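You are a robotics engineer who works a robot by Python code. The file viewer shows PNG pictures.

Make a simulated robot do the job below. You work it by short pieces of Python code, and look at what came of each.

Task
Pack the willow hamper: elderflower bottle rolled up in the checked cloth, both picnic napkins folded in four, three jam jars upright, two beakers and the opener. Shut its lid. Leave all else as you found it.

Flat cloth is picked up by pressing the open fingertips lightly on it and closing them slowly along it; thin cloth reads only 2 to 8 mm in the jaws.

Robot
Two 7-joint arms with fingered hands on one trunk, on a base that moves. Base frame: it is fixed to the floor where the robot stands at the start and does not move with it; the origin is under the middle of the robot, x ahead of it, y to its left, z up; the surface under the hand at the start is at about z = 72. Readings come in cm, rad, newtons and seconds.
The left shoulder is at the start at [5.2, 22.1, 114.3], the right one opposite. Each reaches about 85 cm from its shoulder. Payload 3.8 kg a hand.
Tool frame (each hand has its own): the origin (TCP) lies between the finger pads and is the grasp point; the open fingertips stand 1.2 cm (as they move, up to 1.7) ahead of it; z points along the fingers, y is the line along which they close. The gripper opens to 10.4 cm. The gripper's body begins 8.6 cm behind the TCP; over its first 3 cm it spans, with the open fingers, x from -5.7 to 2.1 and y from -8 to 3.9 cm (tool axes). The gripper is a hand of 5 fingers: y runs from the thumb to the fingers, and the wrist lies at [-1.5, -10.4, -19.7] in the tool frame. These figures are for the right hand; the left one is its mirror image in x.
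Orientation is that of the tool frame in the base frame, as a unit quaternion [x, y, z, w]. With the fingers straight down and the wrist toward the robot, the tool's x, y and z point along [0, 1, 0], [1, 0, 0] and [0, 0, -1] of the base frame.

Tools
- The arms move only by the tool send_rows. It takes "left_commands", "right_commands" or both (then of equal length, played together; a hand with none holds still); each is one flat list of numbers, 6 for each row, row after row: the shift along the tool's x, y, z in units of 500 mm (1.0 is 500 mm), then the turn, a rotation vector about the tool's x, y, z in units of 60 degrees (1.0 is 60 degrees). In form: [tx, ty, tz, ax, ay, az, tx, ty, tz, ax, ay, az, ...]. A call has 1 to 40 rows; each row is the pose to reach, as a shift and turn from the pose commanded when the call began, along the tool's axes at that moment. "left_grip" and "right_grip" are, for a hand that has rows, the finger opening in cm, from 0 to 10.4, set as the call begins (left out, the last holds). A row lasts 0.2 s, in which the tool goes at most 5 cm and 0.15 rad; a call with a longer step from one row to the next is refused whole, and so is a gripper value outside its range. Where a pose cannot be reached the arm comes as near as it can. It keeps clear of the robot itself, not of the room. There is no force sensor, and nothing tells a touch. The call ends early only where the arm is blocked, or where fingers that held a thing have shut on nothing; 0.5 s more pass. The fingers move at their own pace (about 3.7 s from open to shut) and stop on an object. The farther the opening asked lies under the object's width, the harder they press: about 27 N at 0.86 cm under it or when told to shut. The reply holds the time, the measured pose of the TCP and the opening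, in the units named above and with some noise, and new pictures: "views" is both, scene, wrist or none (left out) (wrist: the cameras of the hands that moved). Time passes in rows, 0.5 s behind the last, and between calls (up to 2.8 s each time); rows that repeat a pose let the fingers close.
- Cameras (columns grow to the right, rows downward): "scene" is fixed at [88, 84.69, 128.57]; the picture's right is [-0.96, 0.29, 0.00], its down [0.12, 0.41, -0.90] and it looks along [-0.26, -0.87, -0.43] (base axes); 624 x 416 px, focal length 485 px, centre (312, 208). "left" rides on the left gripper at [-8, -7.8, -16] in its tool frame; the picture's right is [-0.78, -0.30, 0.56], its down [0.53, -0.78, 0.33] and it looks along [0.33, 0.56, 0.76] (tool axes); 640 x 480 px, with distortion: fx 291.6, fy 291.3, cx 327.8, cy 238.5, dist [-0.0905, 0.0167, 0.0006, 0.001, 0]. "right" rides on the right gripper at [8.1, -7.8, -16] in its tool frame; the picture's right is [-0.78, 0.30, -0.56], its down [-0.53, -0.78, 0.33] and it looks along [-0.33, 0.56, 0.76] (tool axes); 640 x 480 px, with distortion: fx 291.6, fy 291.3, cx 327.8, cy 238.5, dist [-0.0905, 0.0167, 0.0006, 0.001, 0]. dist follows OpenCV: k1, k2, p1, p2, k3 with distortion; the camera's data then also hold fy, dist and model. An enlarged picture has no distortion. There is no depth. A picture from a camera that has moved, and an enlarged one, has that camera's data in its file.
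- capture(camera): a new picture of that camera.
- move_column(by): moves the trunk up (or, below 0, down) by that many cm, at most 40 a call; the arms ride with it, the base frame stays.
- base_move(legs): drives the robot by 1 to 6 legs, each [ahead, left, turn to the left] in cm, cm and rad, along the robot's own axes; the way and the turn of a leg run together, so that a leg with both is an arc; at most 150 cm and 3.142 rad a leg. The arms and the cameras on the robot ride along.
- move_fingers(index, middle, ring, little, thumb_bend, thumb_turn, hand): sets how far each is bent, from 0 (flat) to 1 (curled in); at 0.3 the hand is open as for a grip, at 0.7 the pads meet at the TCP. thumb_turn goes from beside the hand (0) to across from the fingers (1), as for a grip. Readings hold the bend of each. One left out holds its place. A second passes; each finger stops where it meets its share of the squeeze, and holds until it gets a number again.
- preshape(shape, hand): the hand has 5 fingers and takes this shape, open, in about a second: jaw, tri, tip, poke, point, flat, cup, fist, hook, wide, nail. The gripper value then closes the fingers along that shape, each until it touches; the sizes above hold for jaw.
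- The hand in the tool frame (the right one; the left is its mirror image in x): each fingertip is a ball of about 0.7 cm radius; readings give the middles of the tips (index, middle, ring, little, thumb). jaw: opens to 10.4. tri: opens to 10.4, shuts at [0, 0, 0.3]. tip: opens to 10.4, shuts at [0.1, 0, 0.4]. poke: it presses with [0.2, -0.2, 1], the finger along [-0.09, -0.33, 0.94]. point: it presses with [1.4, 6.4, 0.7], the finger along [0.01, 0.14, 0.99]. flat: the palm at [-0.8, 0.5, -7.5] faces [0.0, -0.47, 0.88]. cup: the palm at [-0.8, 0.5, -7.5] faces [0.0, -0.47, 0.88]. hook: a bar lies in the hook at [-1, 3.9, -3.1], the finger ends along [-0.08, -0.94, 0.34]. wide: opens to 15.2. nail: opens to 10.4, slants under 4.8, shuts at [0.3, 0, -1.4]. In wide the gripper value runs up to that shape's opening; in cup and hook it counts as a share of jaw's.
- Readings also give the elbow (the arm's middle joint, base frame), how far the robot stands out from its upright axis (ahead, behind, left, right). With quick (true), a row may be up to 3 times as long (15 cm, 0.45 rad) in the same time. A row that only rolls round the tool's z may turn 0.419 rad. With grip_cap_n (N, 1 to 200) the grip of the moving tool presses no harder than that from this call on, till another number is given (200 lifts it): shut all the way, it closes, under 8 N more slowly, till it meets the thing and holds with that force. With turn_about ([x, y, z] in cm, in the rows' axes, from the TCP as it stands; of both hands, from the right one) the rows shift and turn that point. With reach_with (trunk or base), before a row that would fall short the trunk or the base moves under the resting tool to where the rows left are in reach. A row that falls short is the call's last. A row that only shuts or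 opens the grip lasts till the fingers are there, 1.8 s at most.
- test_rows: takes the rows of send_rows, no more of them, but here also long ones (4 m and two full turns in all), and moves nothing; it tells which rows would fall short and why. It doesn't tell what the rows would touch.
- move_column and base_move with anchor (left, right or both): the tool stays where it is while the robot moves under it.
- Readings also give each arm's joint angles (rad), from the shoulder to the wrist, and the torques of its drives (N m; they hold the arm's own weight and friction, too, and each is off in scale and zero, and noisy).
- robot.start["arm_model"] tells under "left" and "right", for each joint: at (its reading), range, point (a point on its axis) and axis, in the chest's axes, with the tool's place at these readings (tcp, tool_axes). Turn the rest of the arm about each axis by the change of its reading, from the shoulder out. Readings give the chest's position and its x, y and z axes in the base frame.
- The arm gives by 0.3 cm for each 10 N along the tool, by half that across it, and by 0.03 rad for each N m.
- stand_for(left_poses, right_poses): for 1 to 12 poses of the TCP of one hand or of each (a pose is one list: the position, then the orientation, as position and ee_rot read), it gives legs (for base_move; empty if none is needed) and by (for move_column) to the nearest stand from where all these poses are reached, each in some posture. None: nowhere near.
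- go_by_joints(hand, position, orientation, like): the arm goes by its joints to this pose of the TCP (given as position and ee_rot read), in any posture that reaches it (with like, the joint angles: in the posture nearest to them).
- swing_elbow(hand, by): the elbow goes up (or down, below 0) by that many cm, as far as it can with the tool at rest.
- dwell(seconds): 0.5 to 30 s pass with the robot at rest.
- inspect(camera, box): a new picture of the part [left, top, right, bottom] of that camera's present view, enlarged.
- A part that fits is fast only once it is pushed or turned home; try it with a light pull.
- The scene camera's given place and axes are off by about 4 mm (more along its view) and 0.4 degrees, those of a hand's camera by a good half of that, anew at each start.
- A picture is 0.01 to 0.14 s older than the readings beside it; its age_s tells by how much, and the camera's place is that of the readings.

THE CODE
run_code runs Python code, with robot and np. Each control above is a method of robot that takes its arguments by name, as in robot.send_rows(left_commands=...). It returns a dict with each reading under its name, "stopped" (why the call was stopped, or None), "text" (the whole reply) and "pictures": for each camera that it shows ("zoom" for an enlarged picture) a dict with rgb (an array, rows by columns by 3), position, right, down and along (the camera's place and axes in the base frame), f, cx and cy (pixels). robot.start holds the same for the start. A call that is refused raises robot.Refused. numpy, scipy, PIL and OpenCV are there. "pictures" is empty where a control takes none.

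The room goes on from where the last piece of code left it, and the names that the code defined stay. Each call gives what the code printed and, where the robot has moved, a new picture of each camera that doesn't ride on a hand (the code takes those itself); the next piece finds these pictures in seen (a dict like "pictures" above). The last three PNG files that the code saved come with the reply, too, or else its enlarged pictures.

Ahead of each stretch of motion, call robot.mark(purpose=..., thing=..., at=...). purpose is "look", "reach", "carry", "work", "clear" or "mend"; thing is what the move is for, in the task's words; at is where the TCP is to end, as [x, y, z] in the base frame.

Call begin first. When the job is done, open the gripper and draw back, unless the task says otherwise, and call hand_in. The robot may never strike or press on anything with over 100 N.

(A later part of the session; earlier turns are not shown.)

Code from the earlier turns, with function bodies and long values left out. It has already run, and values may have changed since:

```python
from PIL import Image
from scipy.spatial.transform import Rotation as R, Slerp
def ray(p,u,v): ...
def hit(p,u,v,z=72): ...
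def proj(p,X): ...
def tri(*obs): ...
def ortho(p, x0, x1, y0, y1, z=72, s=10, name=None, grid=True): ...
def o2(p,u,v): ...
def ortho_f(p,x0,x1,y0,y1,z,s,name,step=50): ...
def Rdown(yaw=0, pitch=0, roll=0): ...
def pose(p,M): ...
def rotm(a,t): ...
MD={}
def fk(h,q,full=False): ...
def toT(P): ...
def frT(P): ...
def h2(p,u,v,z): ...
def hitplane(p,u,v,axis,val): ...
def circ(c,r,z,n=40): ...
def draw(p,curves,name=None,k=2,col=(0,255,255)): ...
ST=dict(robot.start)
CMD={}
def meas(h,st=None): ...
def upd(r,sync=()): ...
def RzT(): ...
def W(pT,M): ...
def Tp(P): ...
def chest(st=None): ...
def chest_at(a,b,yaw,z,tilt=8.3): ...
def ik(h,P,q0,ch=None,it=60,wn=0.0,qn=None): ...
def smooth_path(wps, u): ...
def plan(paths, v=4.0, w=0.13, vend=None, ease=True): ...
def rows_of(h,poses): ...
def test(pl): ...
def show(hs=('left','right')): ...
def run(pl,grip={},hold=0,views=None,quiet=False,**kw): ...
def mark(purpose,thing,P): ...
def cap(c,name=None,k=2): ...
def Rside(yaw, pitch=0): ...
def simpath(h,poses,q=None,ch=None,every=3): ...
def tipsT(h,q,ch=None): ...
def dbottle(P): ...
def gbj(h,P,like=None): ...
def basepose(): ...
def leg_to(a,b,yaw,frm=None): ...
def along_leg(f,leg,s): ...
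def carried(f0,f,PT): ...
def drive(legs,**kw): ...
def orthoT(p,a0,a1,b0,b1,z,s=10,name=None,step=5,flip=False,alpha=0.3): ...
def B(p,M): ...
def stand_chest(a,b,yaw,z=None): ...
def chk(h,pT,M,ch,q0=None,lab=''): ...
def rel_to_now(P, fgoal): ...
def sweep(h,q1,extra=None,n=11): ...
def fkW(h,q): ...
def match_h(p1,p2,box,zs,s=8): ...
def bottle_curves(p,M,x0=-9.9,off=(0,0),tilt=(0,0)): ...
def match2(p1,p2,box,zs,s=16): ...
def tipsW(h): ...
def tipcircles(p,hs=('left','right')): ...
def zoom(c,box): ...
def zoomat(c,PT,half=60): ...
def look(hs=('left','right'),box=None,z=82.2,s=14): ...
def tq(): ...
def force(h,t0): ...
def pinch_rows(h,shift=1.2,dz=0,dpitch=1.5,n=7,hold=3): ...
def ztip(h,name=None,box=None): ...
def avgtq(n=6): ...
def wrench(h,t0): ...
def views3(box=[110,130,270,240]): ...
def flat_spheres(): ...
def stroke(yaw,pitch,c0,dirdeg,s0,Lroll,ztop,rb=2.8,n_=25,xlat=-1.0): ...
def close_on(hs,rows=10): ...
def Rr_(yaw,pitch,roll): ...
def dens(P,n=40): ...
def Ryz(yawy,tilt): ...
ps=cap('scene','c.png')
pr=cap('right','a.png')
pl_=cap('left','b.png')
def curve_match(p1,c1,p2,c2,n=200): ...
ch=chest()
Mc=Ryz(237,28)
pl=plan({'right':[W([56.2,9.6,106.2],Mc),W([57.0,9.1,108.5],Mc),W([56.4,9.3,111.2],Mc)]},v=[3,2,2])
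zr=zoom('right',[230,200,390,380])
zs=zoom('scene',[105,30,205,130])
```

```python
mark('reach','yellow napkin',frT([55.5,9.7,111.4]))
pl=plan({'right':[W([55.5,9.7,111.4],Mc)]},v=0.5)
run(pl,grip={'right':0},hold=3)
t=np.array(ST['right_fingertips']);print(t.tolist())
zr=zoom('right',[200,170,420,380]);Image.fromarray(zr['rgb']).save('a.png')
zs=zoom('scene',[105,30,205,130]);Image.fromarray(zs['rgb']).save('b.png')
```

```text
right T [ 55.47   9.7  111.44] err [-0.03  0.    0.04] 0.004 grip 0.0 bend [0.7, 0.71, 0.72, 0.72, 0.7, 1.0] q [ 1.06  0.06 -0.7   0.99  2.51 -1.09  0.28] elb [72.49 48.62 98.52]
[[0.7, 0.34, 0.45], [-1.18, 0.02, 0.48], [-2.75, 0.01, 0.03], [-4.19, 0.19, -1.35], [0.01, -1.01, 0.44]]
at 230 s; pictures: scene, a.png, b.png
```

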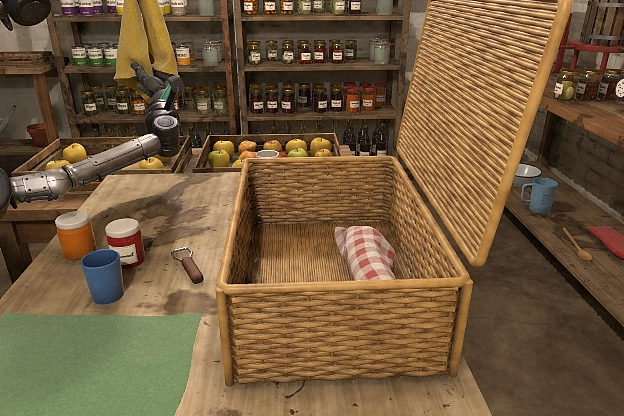

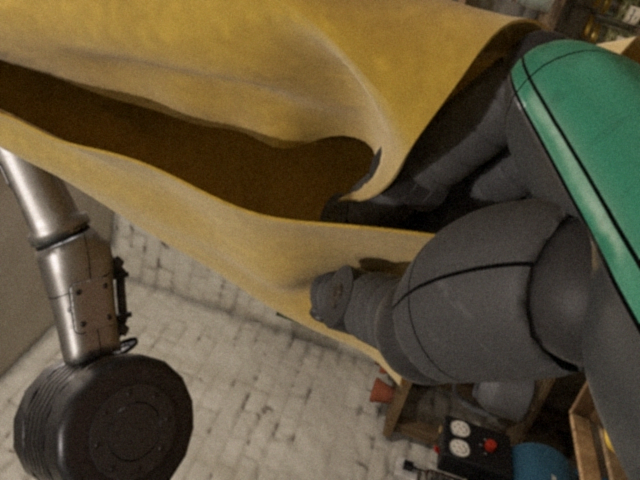

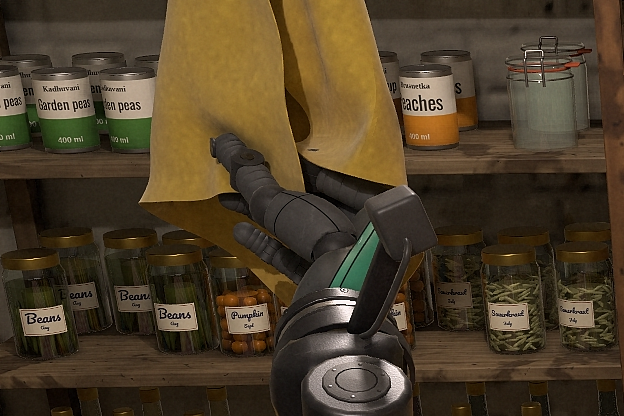

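```python
from scipy.spatial.transform import Slerp
def slerpM(M0,M1,s): return Slerp([0,1],R.from_matrix([M0,M1]))(s).as_matrix()
pL0,ML0=Tp(CMD['left']);pR0,MR0=Tp(CMD['right'])
pR1=np.array([59,28.4,113.5]);pL1=np.array([59,5.6,113.5]);MR1=Rdown(180,5,20);ML1=Rdown(180,5,-12)
d0=pL0-pR0;d1=pL1-pR1;print(np.linalg.norm(d0))
PL=[];PR=[]
for s in np.linspace(0,1,7)[1:]:
    om=np.arccos(d0@d1/np.linalg.norm(d0)/np.linalg.norm(d1))
    d=(np.sin((1-s)*om)*d0+np.sin(s*om)*d1)/np.sin(om);d*=22.7/np.linalg.norm(d)
    pR=pR0+(pR1-pR0)*np.array([s,np.sin(s*np.pi/2),s])
    PR.append(W(pR,slerpM(MR0,MR1,s)));PL.append(W(pR+d,slerpM(ML0,ML1,s)));print(pR,pR+d)
pl=plan({'left':PL,'right':PR},v=3,w=0.11)
test(pl)
simpath('right',pl['right']);simpath('left',pl['left'])
```

```text
22.89759812731457
[ 56.08  14.54 111.75] [ 53.75   6.56 132.87]
[ 56.67  19.05 112.1 ] [ 54.61   6.22 130.71]
[ 57.25  22.92 112.45] [ 55.59   5.98 127.47]
[ 57.83  25.89 112.8 ] [ 56.67   5.82 123.34]
[ 58.42  27.76 113.15] [ 57.82   5.73 118.58]
[ 59.   28.4 113.5] [ 59.    5.7 113.5]
20 rows: every row is in reach
0 [ 1.05  0.1  -0.72  1.03  2.49 -1.07  0.3 ] 0.0 0.00 elb [72.36 49.66 98.39] wr [ 47.33  28.47 101.46]
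3 [ 1.08  0.42 -0.81  1.42  2.33 -0.87  0.53] 0.0 0.00 elb [71.61 58.67 99.75] wr [ 49.37  35.69 107.61]
6 [ 1.21  0.7  -0.92  1.69  2.12 -0.77  0.8 ] 0.0 0.00 elb [ 71.75  66.09 104.56] wr [ 52.61  41.05 114.13]
9 [ 1.41  0.9  -1.04  1.88  1.86 -0.8   1.09] 0.0 0.00 elb [ 72.9   70.68 109.86] wr [ 56.73  43.9  120.2 ]
12 [ 1.6   0.98 -1.11  2.03  1.59 -0.97  1.35] 0.0 0.00 elb [ 73.72  72.35 113.67] wr [ 61.39  44.08 125.23]
15 [ 1.76  0.95 -1.17  2.12  1.38 -1.23  1.52] 0.0 0.00 elb [ 73.14  71.51 116.65] wr [ 66.18  41.69 128.77]
18 [ 1.91  0.81 -1.26  2.15  1.22 -1.52  1.63] 0.0 0.00 elb [ 71.5   68.31 119.81] wr [ 70.53  37.16 130.46]
19 [ 1.93  0.8  -1.27  2.15  1.21 -1.55  1.64] 0.0 0.00 elb [ 71.31  67.83 120.2 ] wr [ 70.98  36.56 130.54]
0 [ 2.01  0.49 -0.89  0.67  2.23 -1.64 -0.84] 0.0 0.00 elb [ 83.53  -6.15 124.22] wr [ 58.07 -12.29 144.17]
3 [ 1.96  0.65 -0.93  0.97  2.17 -1.48 -0.59] 0.0 0.00 elb [ 85.81  -9.65 122.28] wr [ 61.18 -11.32 144.06]
6 [ 1.93  0.78 -0.98  1.21  2.09 -1.36 -0.35] 0.0 0.00 elb [ 88.4  -12.27 121.05] wr [ 64.09  -9.76 143.12]
9 [ 1.92  0.9  -1.05  1.43  1.97 -1.28 -0.09] 0.0 0.00 elb [ 91.04 -14.26 120.17] wr [ 66.61  -7.74 141.27]
12 [ 1.92  1.   -1.13  1.63  1.84 -1.23  0.17] 0.0 0.00 elb [ 93.4  -15.63 119.5 ] wr [ 68.65  -5.37 138.63]
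15 [ 1.92  1.07 -1.2   1.8   1.68 -1.22  0.45] 0.0 0.00 elb [ 95.13 -16.47 118.92] wr [ 70.13  -2.78 135.39]
18 [ 1.91  1.11 -1.28  1.93  1.53 -1.26  0.71] 0.0 0.00 elb [ 95.96 -16.86 118.39] wr [ 71.    -0.17 131.9 ]
19 [ 1.91  1.11 -1.29  1.95  1.52 -1.27  0.74] 0.0 0.00 elb [ 96.   -16.88 118.33] wr [ 71.06   0.12 131.49]
at 230 s; pictures: scene
```

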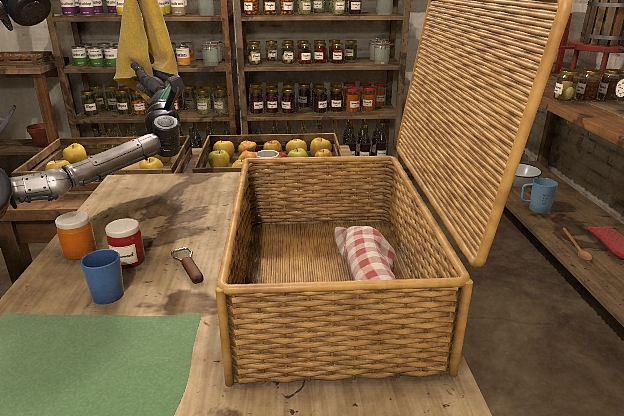

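```python
mark('work','yellow napkin',frT(pR1))
run(pl)
for h in('left','right'):
    t=np.array(ST[h+'_fingertips']);print(h,(t[0,1]-t[4,1]).round(2))
pl_=cap('left','a.png');pr=cap('right','b.png')
zs=zoom('scene',[40,0,280,230]);draw(zs,[],'c.png',k=2)
```

```text
left T [ 59.03   5.65 113.49] err [ 0.03 -0.05 -0.01] 0.002 grip 0.0 bend [0.68, 0.72, 0.72, 0.71, 0.72, 1.0] q [ 1.9   1.11 -1.27  1.95  1.52 -1.28  0.74] elb [ 95.97 -16.9  118.2 ]
right T [ 58.98  28.41 113.58] err [-0.02  0.01  0.08] 0.005 grip 0.0 bend [0.68, 0.71, 0.72, 0.72, 0.7, 1.0] q [ 1.91  0.79 -1.24  2.15  1.2  -1.57  1.64] elb [ 71.05  67.66 119.8 ]
left 0.55
right 0.86
at 235 s; pictures: scene, a.png, b.png, c.png
```

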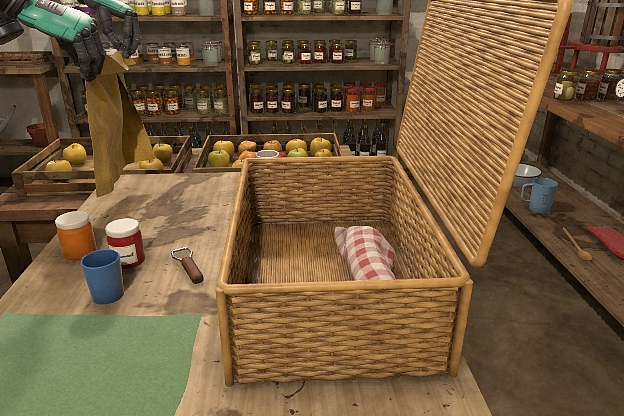

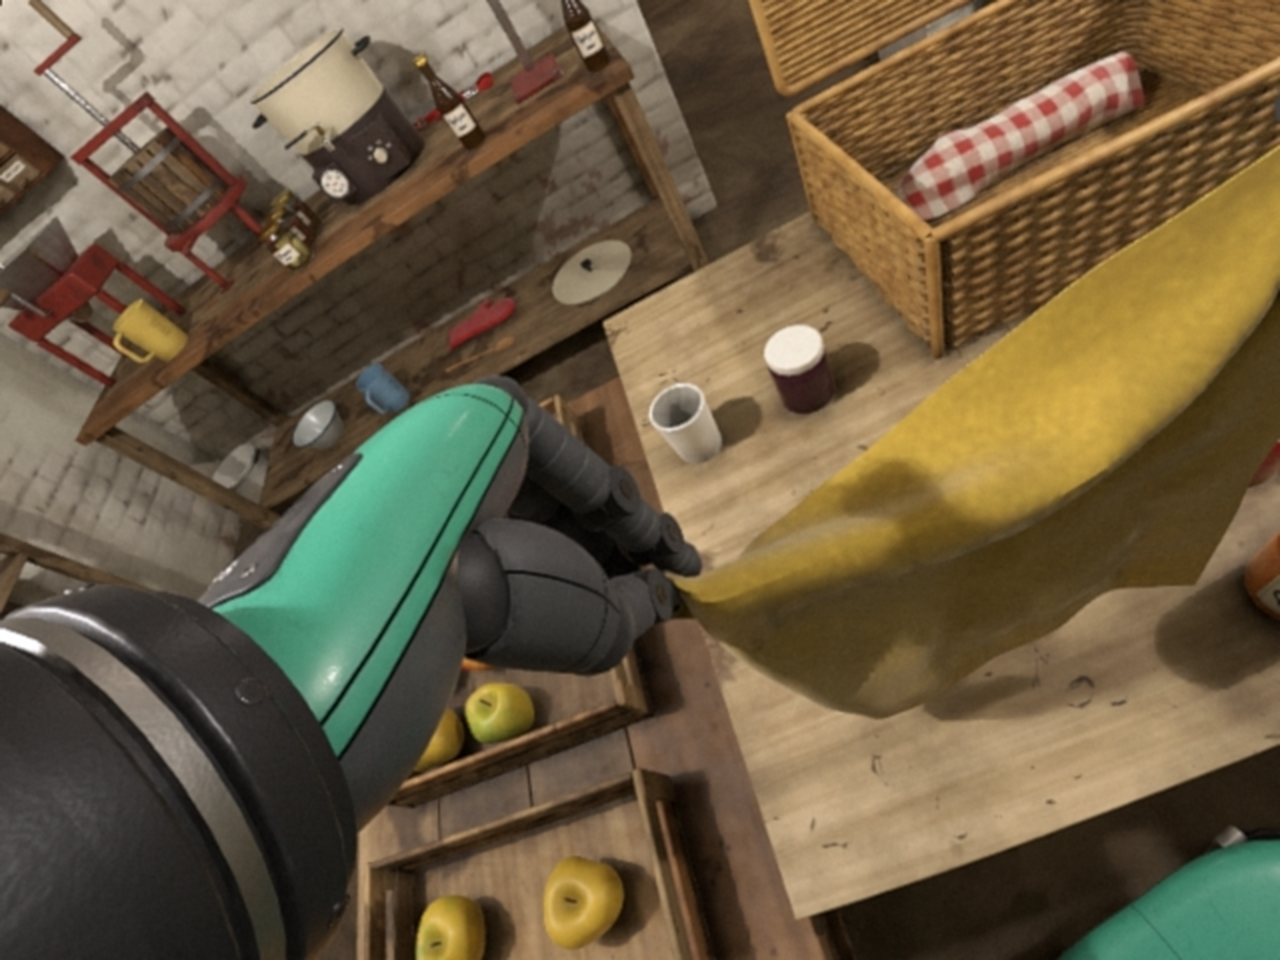

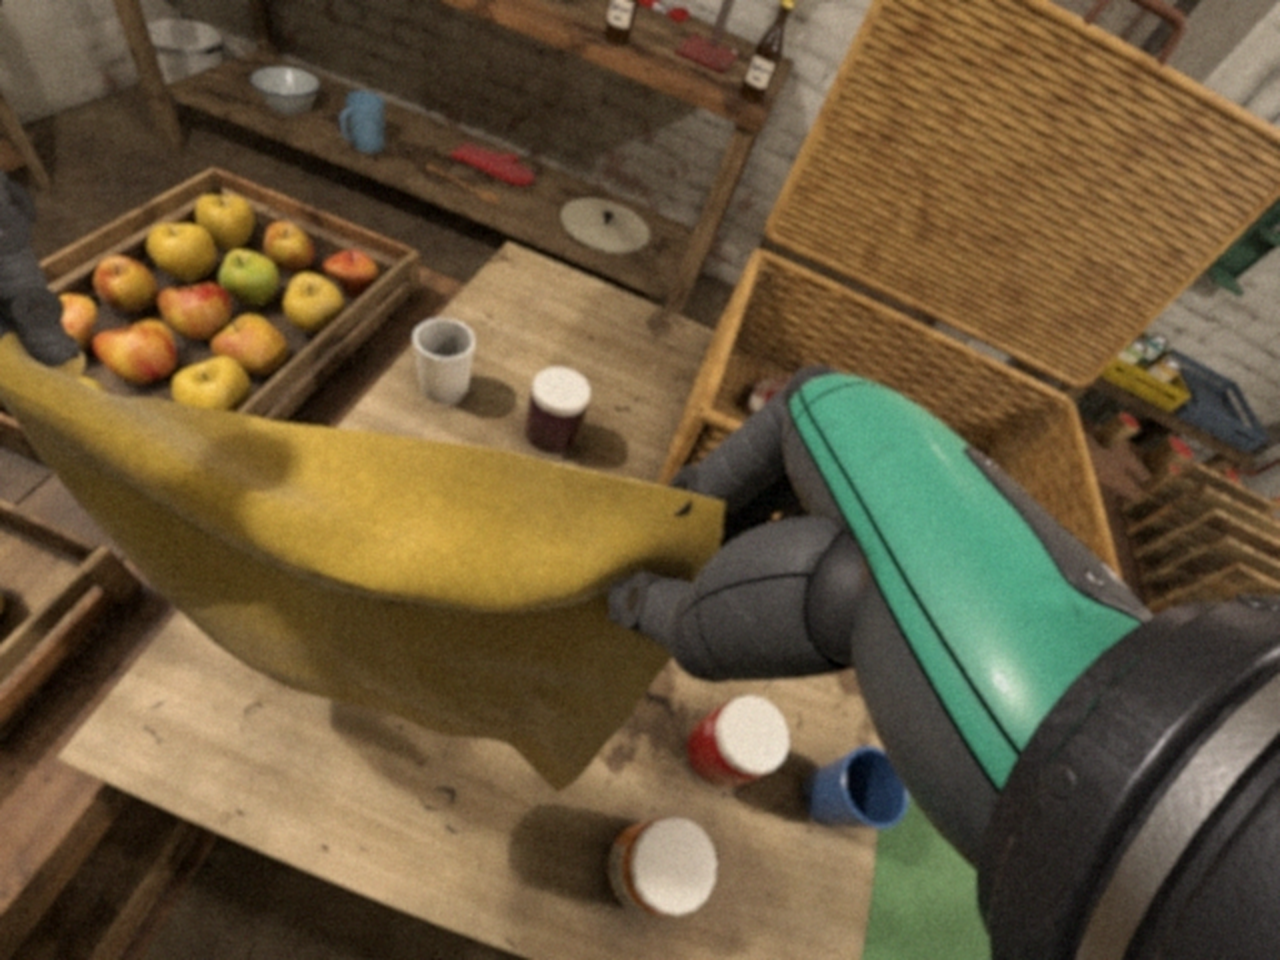

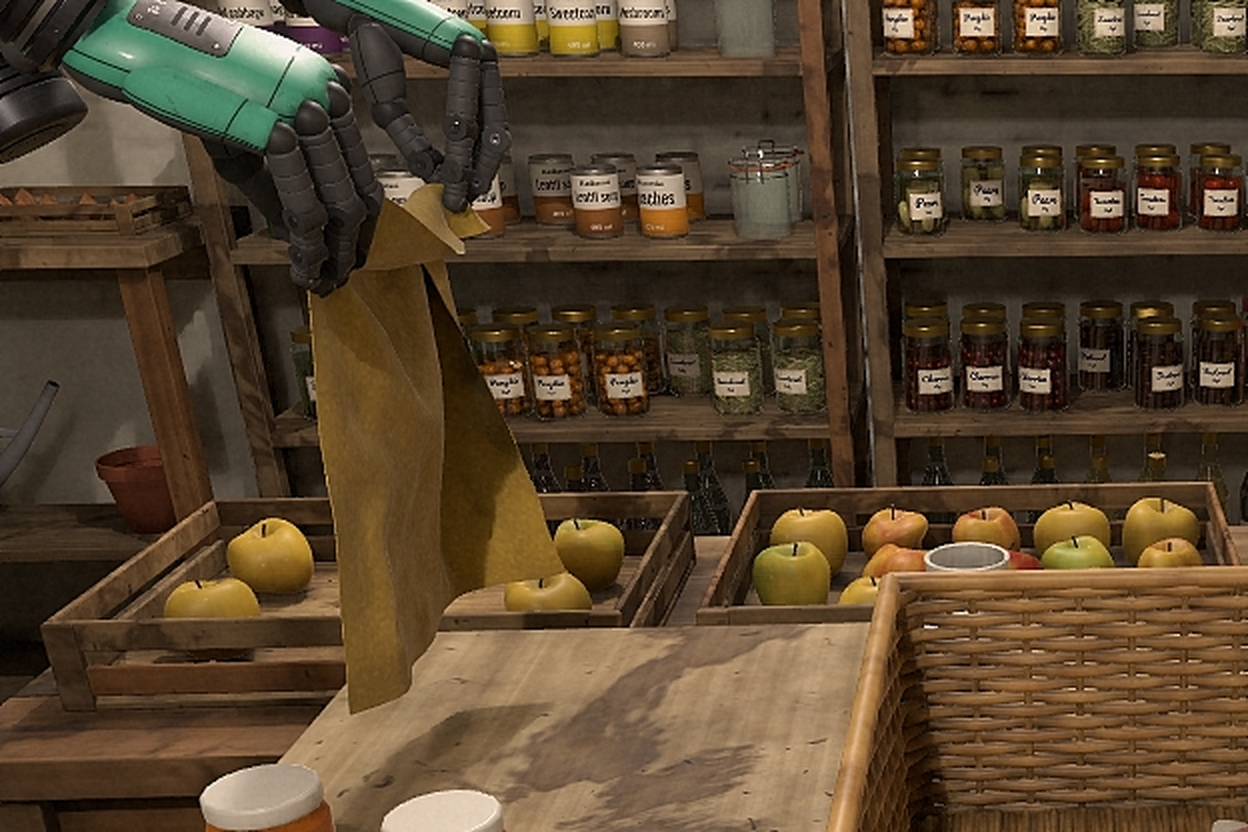

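```python
X,e_=tri(o2(zs,351,714),o2(pr,560,790),o2(pl_,1196,584));print('C4',toT(X),e_)
for b in (3,5,7,9,11): print('C3 if b',b,hitplane(*o2(zs,563,571),1,b))
print('C2',hitplane(*o2(pr,724,502),0,56.8),hitplane(*o2(pr,724,502),0,57.5))
# top hem triangulation between the two hand cameras
curve_match(pr,[((u+.5)/2-.5,(v+.5)/2-.5) for u,v in[(150,398),(240,418),(330,430),(420,442),(520,456),(620,478)]],pl_,[((u+.5)/2-.5,(v+.5)/2-.5) for u,v in[(700,580),(770,530),(850,468),(950,375),(1050,300),(1150,232),(1280,148)]])
print('ridge')
curve_match(pr,[((u+.5)/2-.5,(v+.5)/2-.5) for u,v in[(300,575),(400,600),(500,612)]],pl_,[((u+.5)/2-.5,(v+.5)/2-.5) for u,v in[(700,600),(850,560),(1000,525),(1100,475),(1200,400),(1280,290)]])
print('bottom')
curve_match(pr,[((u+.5)/2-.5,(v+.5)/2-.5) for u,v in[(270,675),(330,697),(420,722),(500,740)]],pl_,[((u+.5)/2-.5,(v+.5)/2-.5) for u,v in[(820,703),(880,716),(930,700),(990,660),(1060,622),(1110,590),(1196,584)]])
```

```text
C4 [61.76 30.12 89.41] [0.27, 0.28, 0.51]
C3 if b 3 [56.69  3.   88.03]
C3 if b 5 [56.16  5.   88.72]
C3 if b 7 [55.64  7.   89.41]
C3 if b 9 [55.11  9.   90.1 ]
C3 if b 11 [54.59 11.   90.79]
C2 [ 56.8   29.57 116.35] [ 57.5   29.37 117.21]
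(74.75, 198.75) [ 56.5   5.5 107.4] 0.26 range [ 56.5   5.5 107.4] [ 57.3   7.2 109.4]
(119.75, 208.75) [ 53.2   5.9 102.6] 0.01 range [ 52.4   4.6 100.7] [ 54.3   7.5 104.8]
(164.75, 214.75) [ 54.1  12.7 106.6] 0.0 range [ 53.4  12.  105.3] [ 54.8  13.5 108. ]
(209.75, 220.75) [ 53.   16.8 107. ] 0.01 range [ 52.5  16.4 106.1] [ 53.7  17.2 108.2]
(259.75, 227.75) [ 52.7  21.6 108.6] 0.0 range [ 51.8  21.4 107.3] [ 53.7  21.9 110.2]
(309.75, 238.75) [ 53.2  26.2 110.7] 0.0 range [ 51.8  26.2 108.8] [ 54.7  26.2 112.8]
ridge
(149.75, 287.25) [ 62.2  18.3 112.6] 0.56 range [ 61.2  17.  109.7] [ 62.8  19.4 115. ]
(199.75, 299.75) [ 60.5  20.4 108.8] 0.4 range [ 58.7  19.  103.5] [ 61.1  20.9 110.8]
(249.75, 305.75) [51.5 21.7 87.1] 0.0 range [50.7 21.5 85.2] [ 59.   23.8 106.6]
bottom
(134.75, 337.25) [ 65.3  19.  111.6] 0.18 range [ 65.1  18.9 111.1] [ 65.3  19.  111.6]
(164.75, 348.25) [ 64.9  20.2 109.2] 0.15 range [ 64.7  20.1 108.6] [ 64.9  20.2 109.2]
(209.75, 360.75) [ 63.8  22.5 104.1] 0.01 range [ 63.5  22.4 103.3] [ 63.9  22.6 104.4]
(249.75, 369.75) [50.9 24.7 39.5] 0.0 range [49.7 24.6 32.8] [61.6 25.7 95. ]
at 235 s; pictures: none, as the robot has not moved
```

```python
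def both(a,z,hw=11.85,bc=17.0,pitch=5,rl=-12,rr=20):
    return W([a,bc-hw,z],Rdown(180,pitch,rl)),W([a,bc+hw,z],Rdown(180,pitch,rr))
wp=[both(48,112,11.7),both(40,109,11.85),both(42,105.5),both(48,101.5),both(54,98),both(58.5,95.5,pitch=3)]
pl=plan({'left':[x[0] for x in wp],'right':[x[1] for x in wp]},v=[3.5,2.5,1.8,2,2,2])
print(np.array([toT(x[0]) for x in pl['right']])[:,[0,2]].round(1).tolist())
mark('work','yellow napkin',wp[-1][1][0])
run(pl)
for h in('left','right'):
    t=np.array(ST[h+'_fingertips']);print(h,(t[0,1]-t[4,1]).round(2))
pl_=cap('left','a.png');pr=cap('right','b.png')
zs=zoom('scene',[60,100,260,250]);draw(zs,[],'c.png',k=2)
```

```text
[[57.9, 113.4], [54.9, 113.1], [51.6, 112.7], [48.3, 112.1], [45.9, 111.5], [43.6, 110.9], [41.3, 110.1], [40.0, 108.6], [40.8, 107.0], [41.9, 105.7], [43.3, 104.4], [44.9, 103.4], [46.5, 102.4], [48.2, 101.4], [49.8, 100.4], [51.5, 99.4], [53.1, 98.5], [54.8, 97.6], [56.5, 96.6], [58.0, 95.8], [58.5, 95.5]]
left T [58.61  5.04 95.45] err [ 0.11 -0.11 -0.05] 0.004 grip 0.0 bend [0.68, 0.72, 0.72, 0.71, 0.72, 1.0] q [ 1.61  1.2  -1.47  2.06  1.21 -0.93  0.81] elb [ 98.11 -17.78 113.31]
right T [58.55 28.86 95.44] err [ 0.05  0.01 -0.06] 0.004 grip 0.0 bend [0.68, 0.71, 0.72, 0.72, 0.7, 1.0] q [ 1.58  0.89 -1.49  2.28  0.77 -1.34  1.78] elb [ 71.98  69.92 112.  ]
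left 0.55
right 0.86
at 240 s; pictures: scene, a.png, b.png, c.png
```

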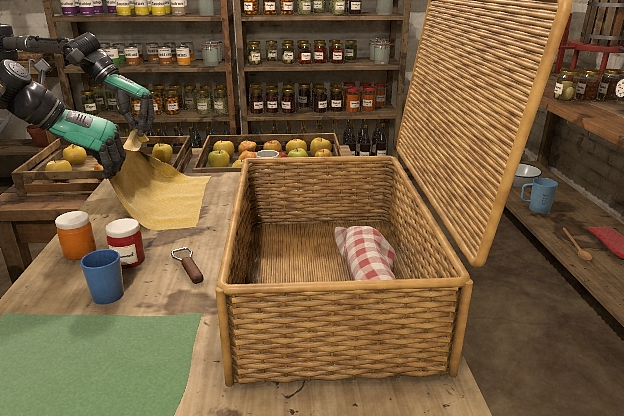

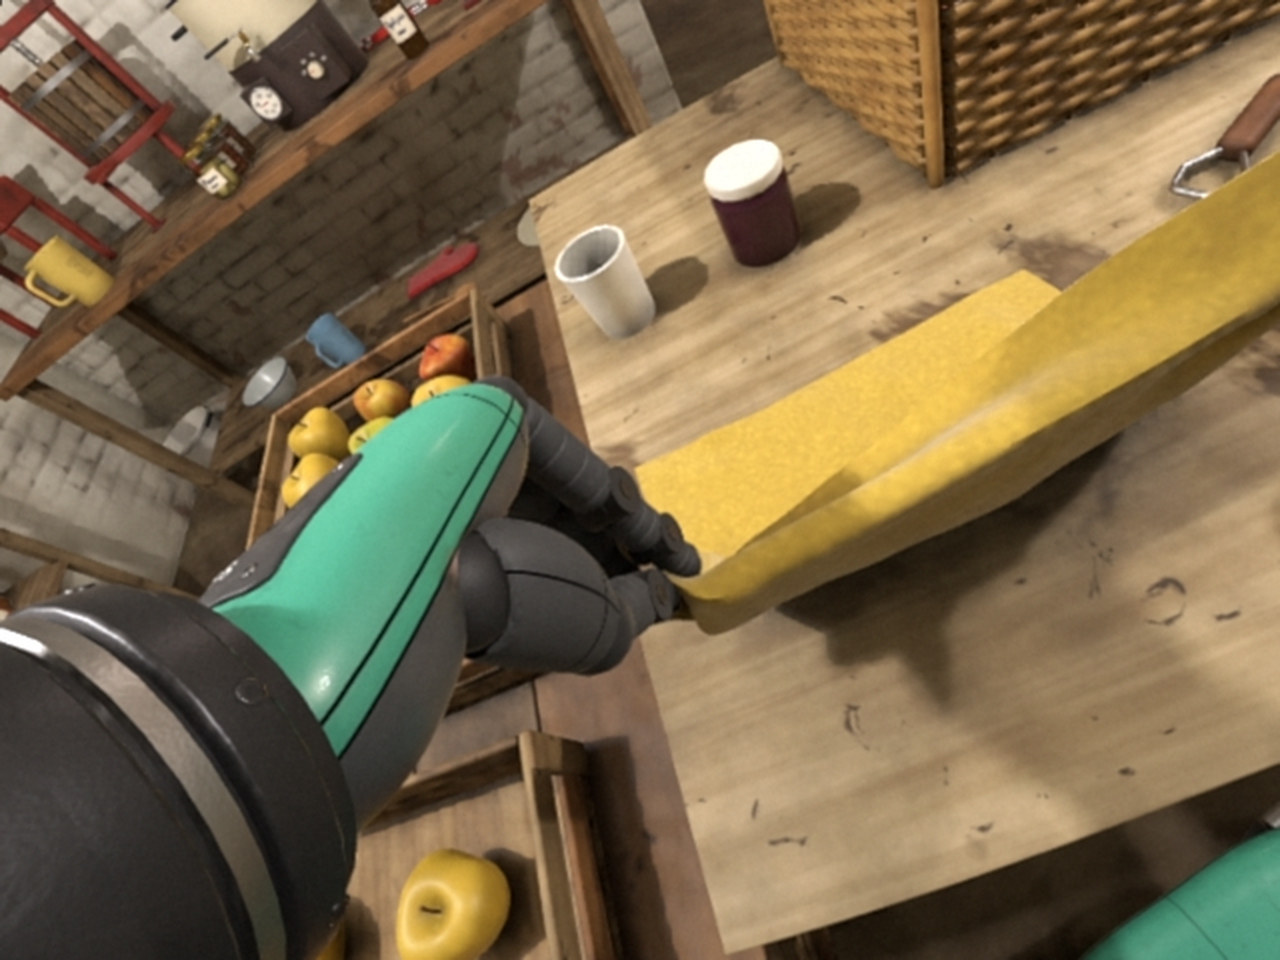

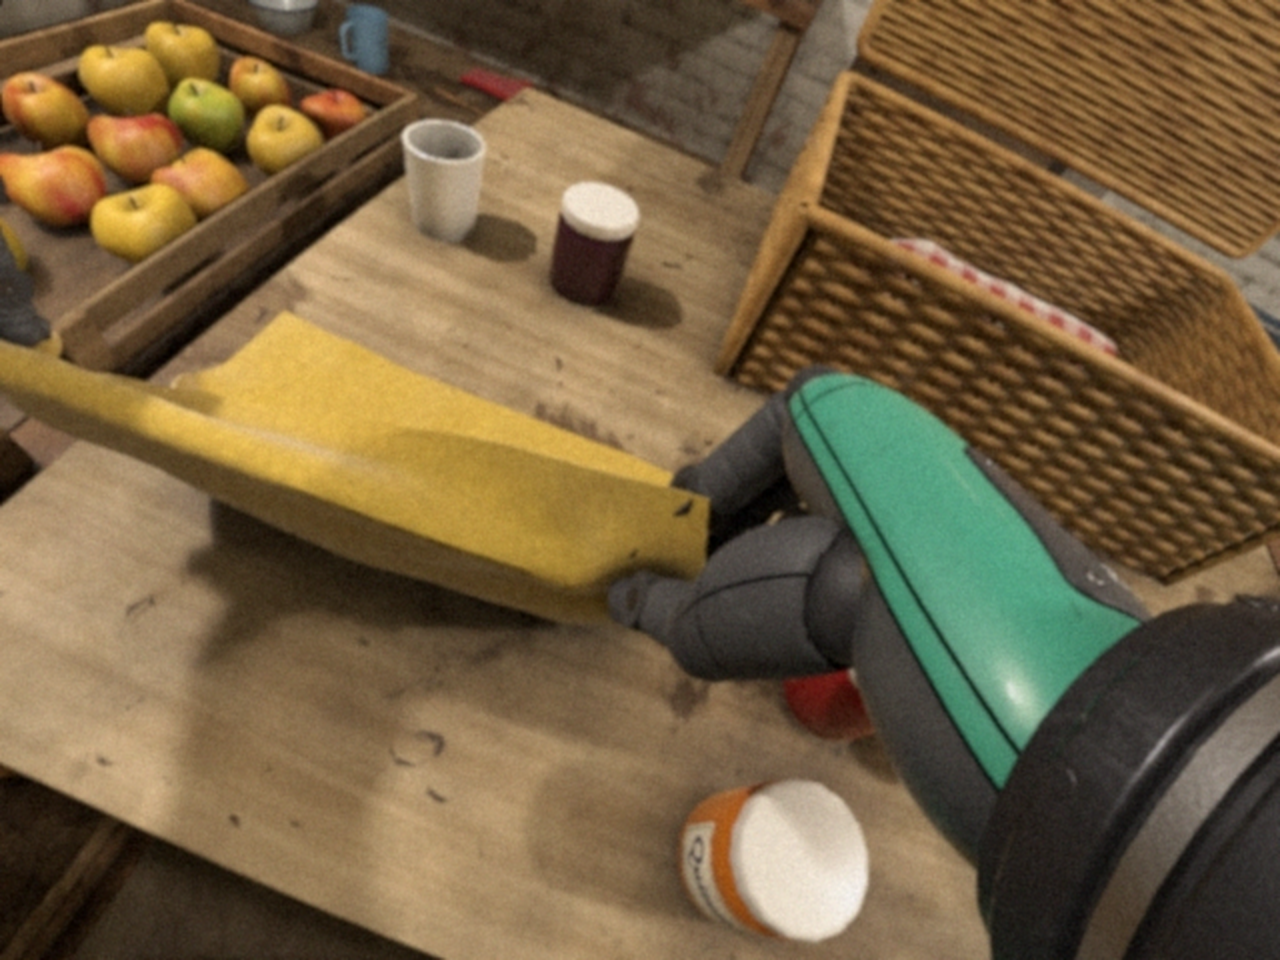

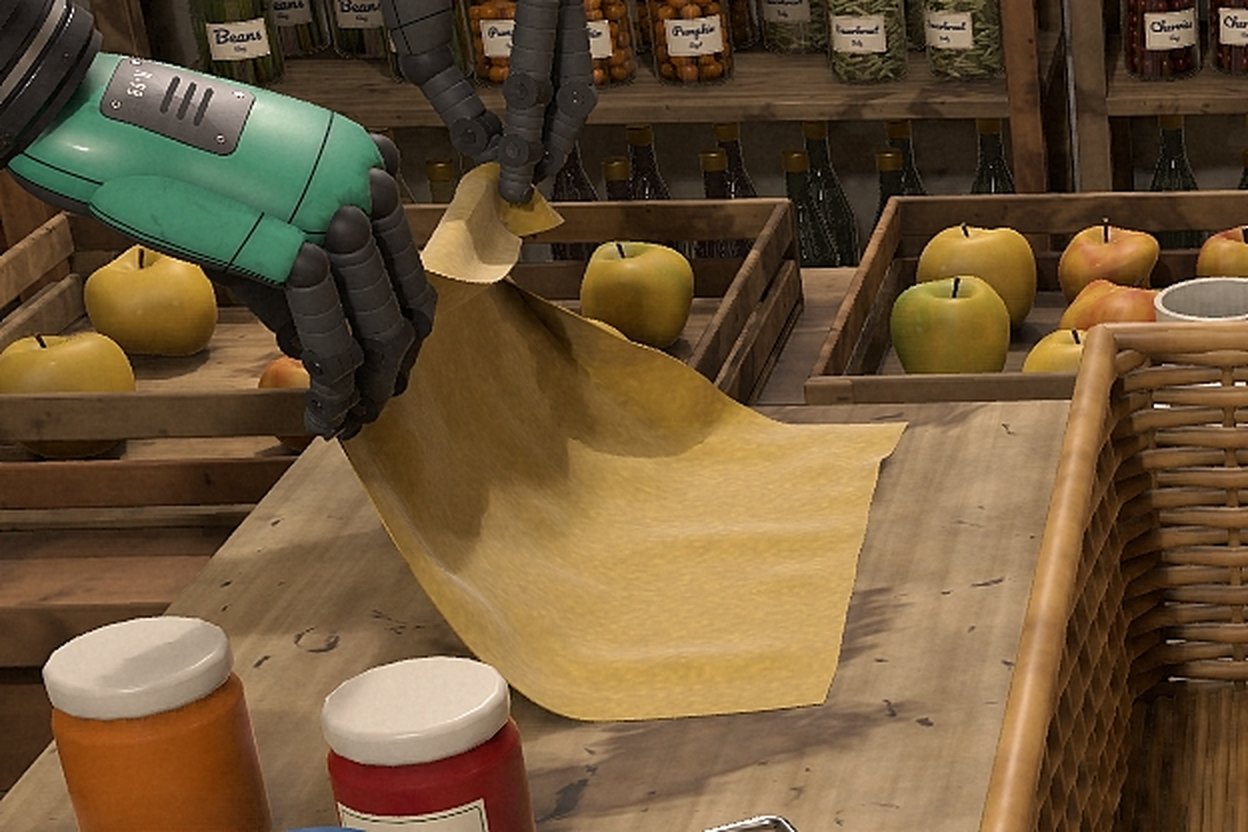

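```python
print('C4 scene',h2(zs,826,703,82.2),'left',h2(pl_,1022,270,82.2))
print('C3 scene',h2(zs,906,422,82.2),'right',h2(pr,286,311,82.2),'left',h2(pl_,634,468,82.2))
X,e_=tri(o2(zs,906,422),o2(pr,286,311));print(toT(X),e_)
print('edge',h2(zs,590,720,82.2),h2(zs,790,423,82.2),h2(zs,880,458,82.2))
for b in(2,3.5,5): print('C1',hitplane(*o2(zs,563,223),1,b))
X,e_=tri(o2(zs,563,223),o2(pr,62,345));print(toT(X),e_)
print(toT(tipsW('left')));print(toT(tipsW('right')))
z1=zoom('right',[0,120,200,270]);draw(z1,[],'a.png',k=2)
```

```text
C4 scene [43.33 30.14 82.2 ] left [43.05 29.31 82.2 ]
C3 scene [43.68  1.6  82.2 ] right [43.81  1.62 82.2 ] left [42.75  1.73 82.2 ]
[43.72  1.53 82.14] [0.04, 0.04]
edge [51.81 30.88 82.2 ] [49.08  1.34 82.2 ] [44.34  5.99 82.2 ]
C1 [57.92  2.   92.32]
C1 [57.52  3.5  92.77]
C1 [57.11  5.   93.23]
[57.5   4.3  92.79] [0.27, 0.27]
[[58.18  5.9  95.12]
 [58.45  3.97 94.91]
 [58.64  2.3  94.9 ]
 [58.45  0.58 95.69]
 [58.74  4.74 95.25]]
[[58.2  27.94 95.33]
 [58.34 29.61 94.69]
 [58.48 31.43 94.47]
 [58.33 33.26 95.29]
 [59.05 28.72 95.19]]
at 240 s; pictures: a.png
```

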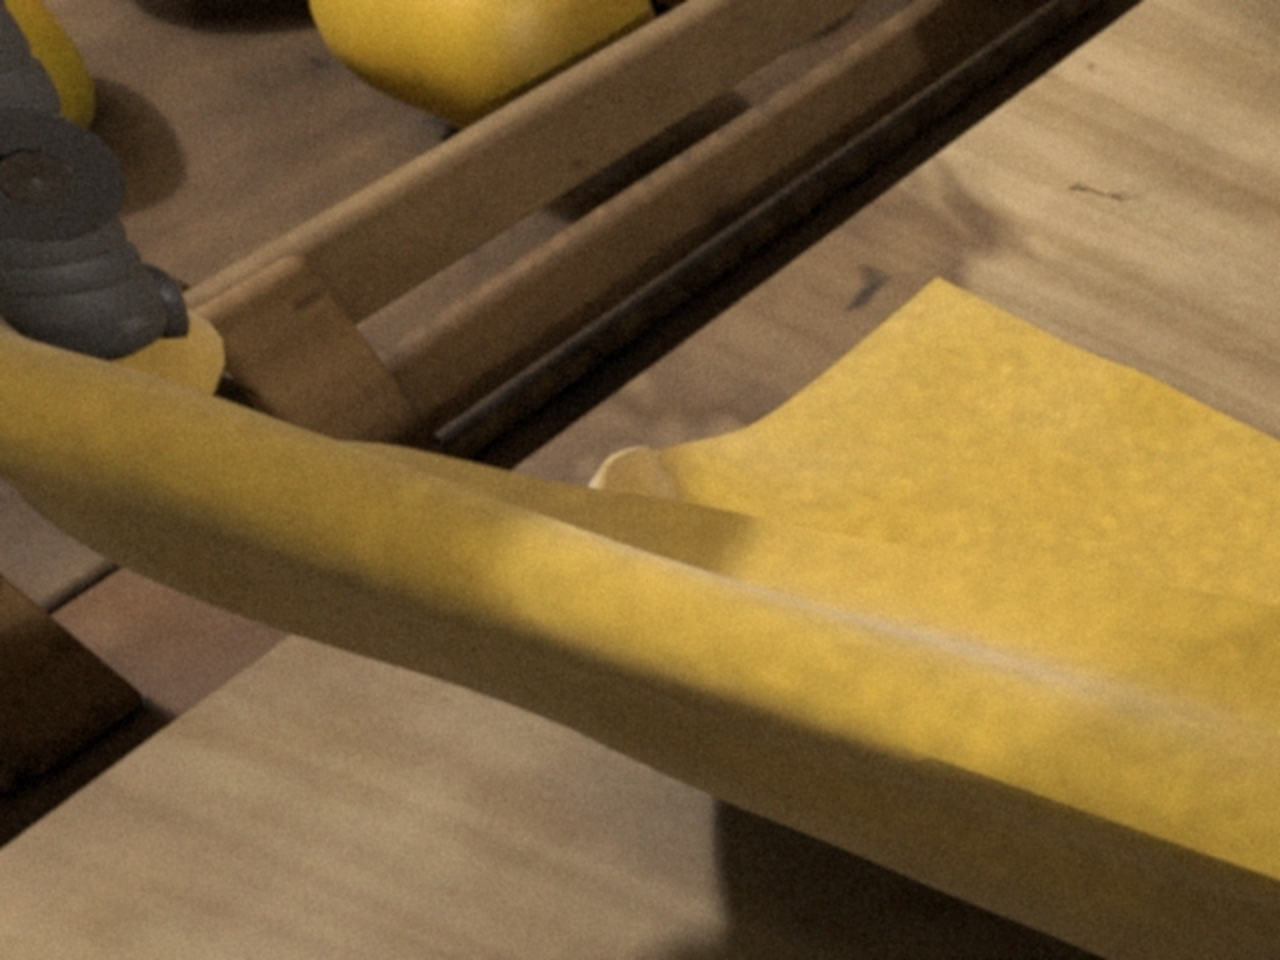

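```python
wp=[both(60,92.5,bc=16.6,pitch=0),both(56.5,89.5,bc=16.2,pitch=-4),both(51.5,86.8,bc=16.0,pitch=-8),both(47.7,85.0,bc=15.9,pitch=-10)]
pl=plan({'left':[x[0] for x in wp],'right':[x[1] for x in wp]},v=[1.8,1.8,1.8,1.5])
mark('work','yellow napkin',wp[-1][1][0])
run(pl)
pl_=cap('left','a.png');pr=cap('right','b.png')
zs=zoom('scene',[90,130,250,250]);draw(zs,[],'c.png',k=2)
```

```text
left T [47.83  3.94 85.01] err [ 0.13 -0.11  0.01] 0.006 grip 0.0 bend [0.68, 0.72, 0.72, 0.71, 0.72, 1.0] q [ 1.52  0.72 -1.54  1.3   1.44 -0.93  0.46] elb [ 86.12 -10.93 110.11]
right T [47.7  27.74 84.99] err [-0.   -0.01 -0.01] 0.006 grip 0.0 bend [0.68, 0.71, 0.72, 0.72, 0.7, 1.0] q [ 1.45  0.69 -1.52  1.65  0.98 -1.03  1.44] elb [ 70.02  64.97 108.31]
at 243 s; pictures: scene, a.png, b.png, c.png
```

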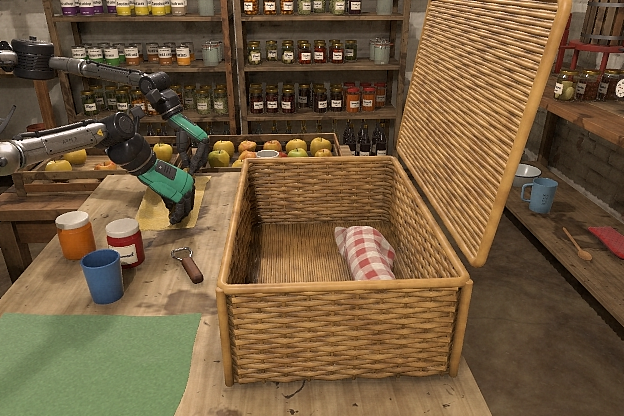

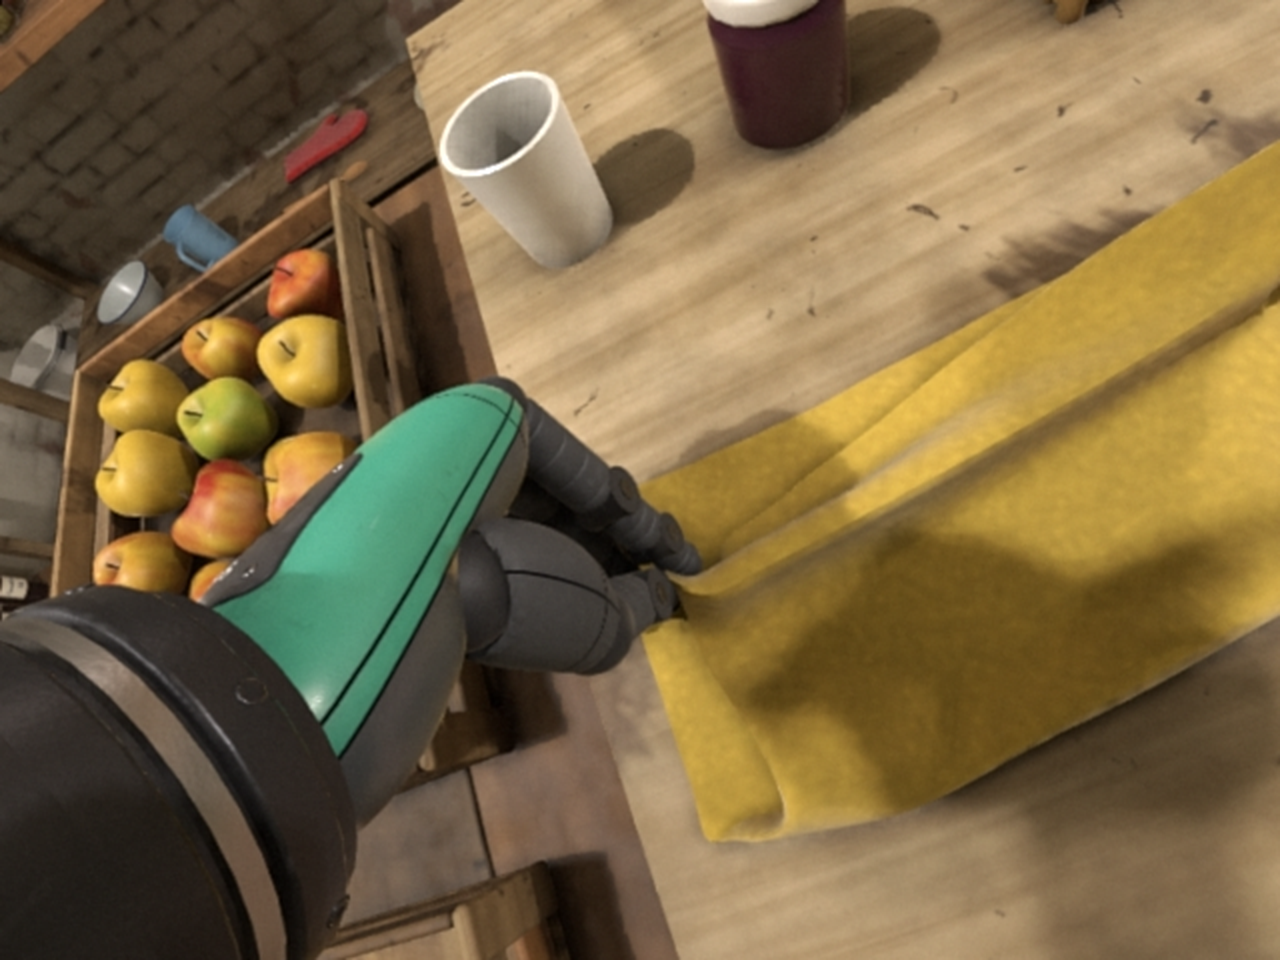

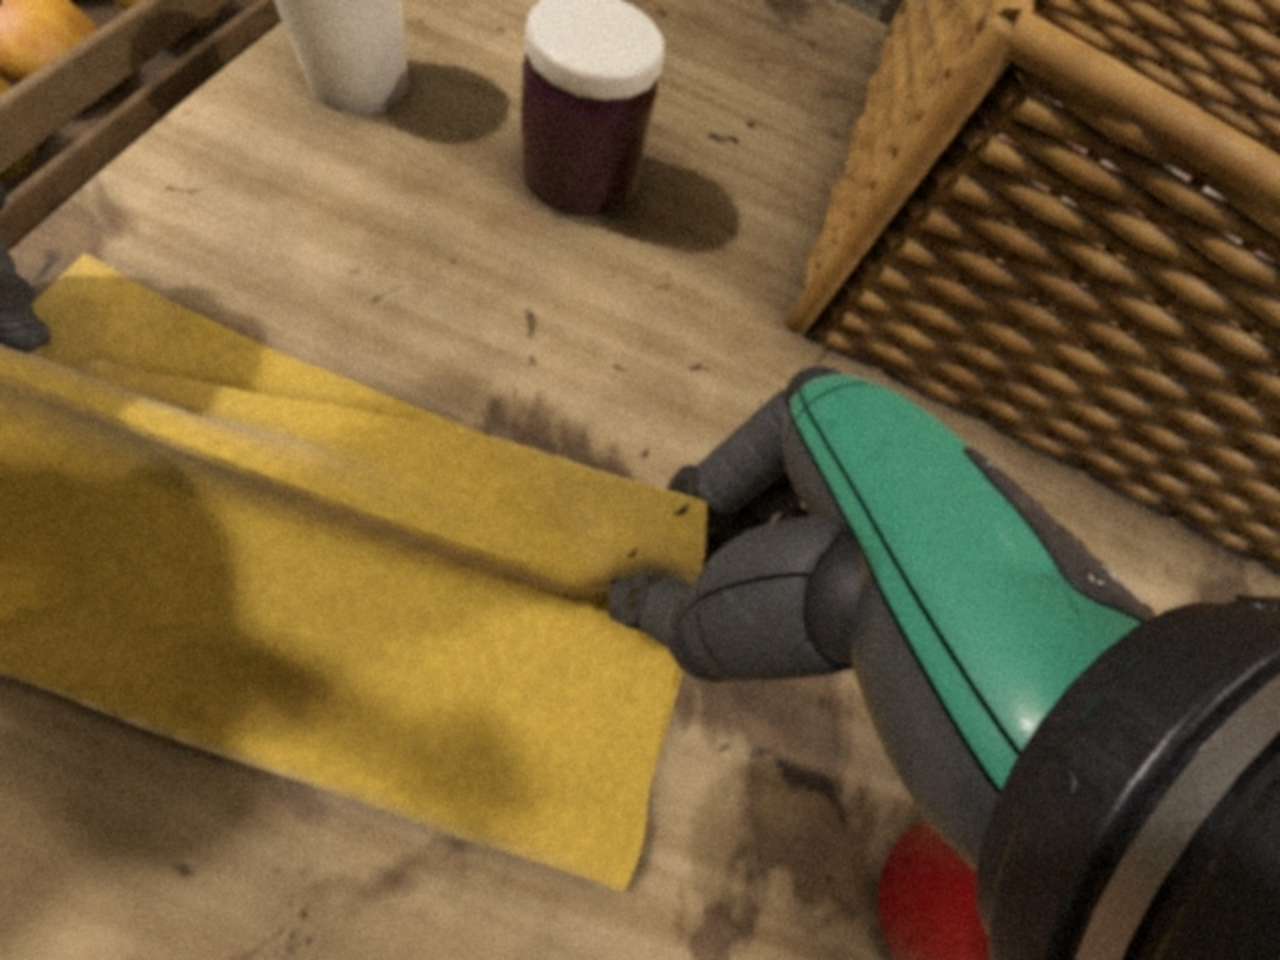

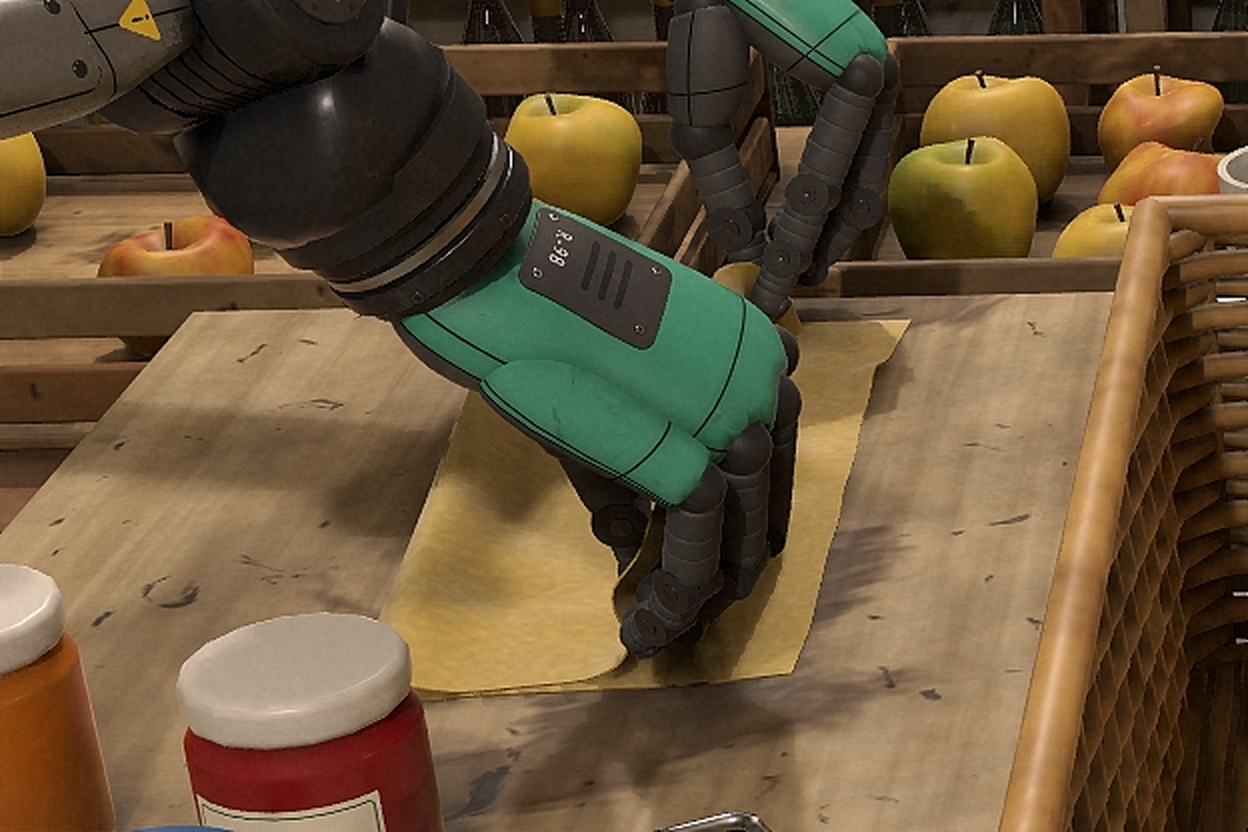

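```python
print('spine R',h2(pr,628,888,82.6),h2(pr,300,785,82.6),h2(pr,0,676,82.6))
print('spine L',h2(pl_,710,840,82.4),h2(pl_,785,835,83),h2(pl_,950,795,82.8),h2(pl_,1280,612,82.6))
print('left edge top',h2(pl_,775,770,83),h2(pl_,690,625,83.5),'bottom',h2(pl_,645,640,82.2))
print('top hem',h2(pl_,720,545,82.8),h2(pl_,850,445,82.8),h2(pl_,1030,295,82.8),h2(pr,90,360,82.8),h2(pr,250,390,82.8),h2(pr,400,412,82.8))
print('bottom',h2(pr,84,255,82.2),h2(pl_,645,482,82.2),h2(pl_,1000,308,82.2))
z1=zoom('left',[270,220,470,430]);draw(z1,[],'a.png',k=2)
```

```text
spine R [56.6  30.93 82.6 ] [57.32 20.15 82.6 ] [58.03 10.08 82.6 ]
spine L [55.62  1.36 82.4 ] [56.16  3.91 83.  ] [56.85  8.97 82.8 ] [56.04 19.82 82.6 ]
left edge top [54.32  4.43 83.  ] [49.05  3.78 83.5 ] bottom [48.63  1.66 82.2 ]
top hem [46.77  5.79 82.8 ] [45.6  11.57 82.8 ] [43.63 19.88 82.8 ] [47.75  5.48 82.8 ] [46.31 11.46 82.8 ] [44.75 16.87 82.8 ]
bottom [43.72  1.32 82.2 ] [42.87  4.   82.2 ] [43.28 19.04 82.2 ]
at 243 s; pictures: a.png
```

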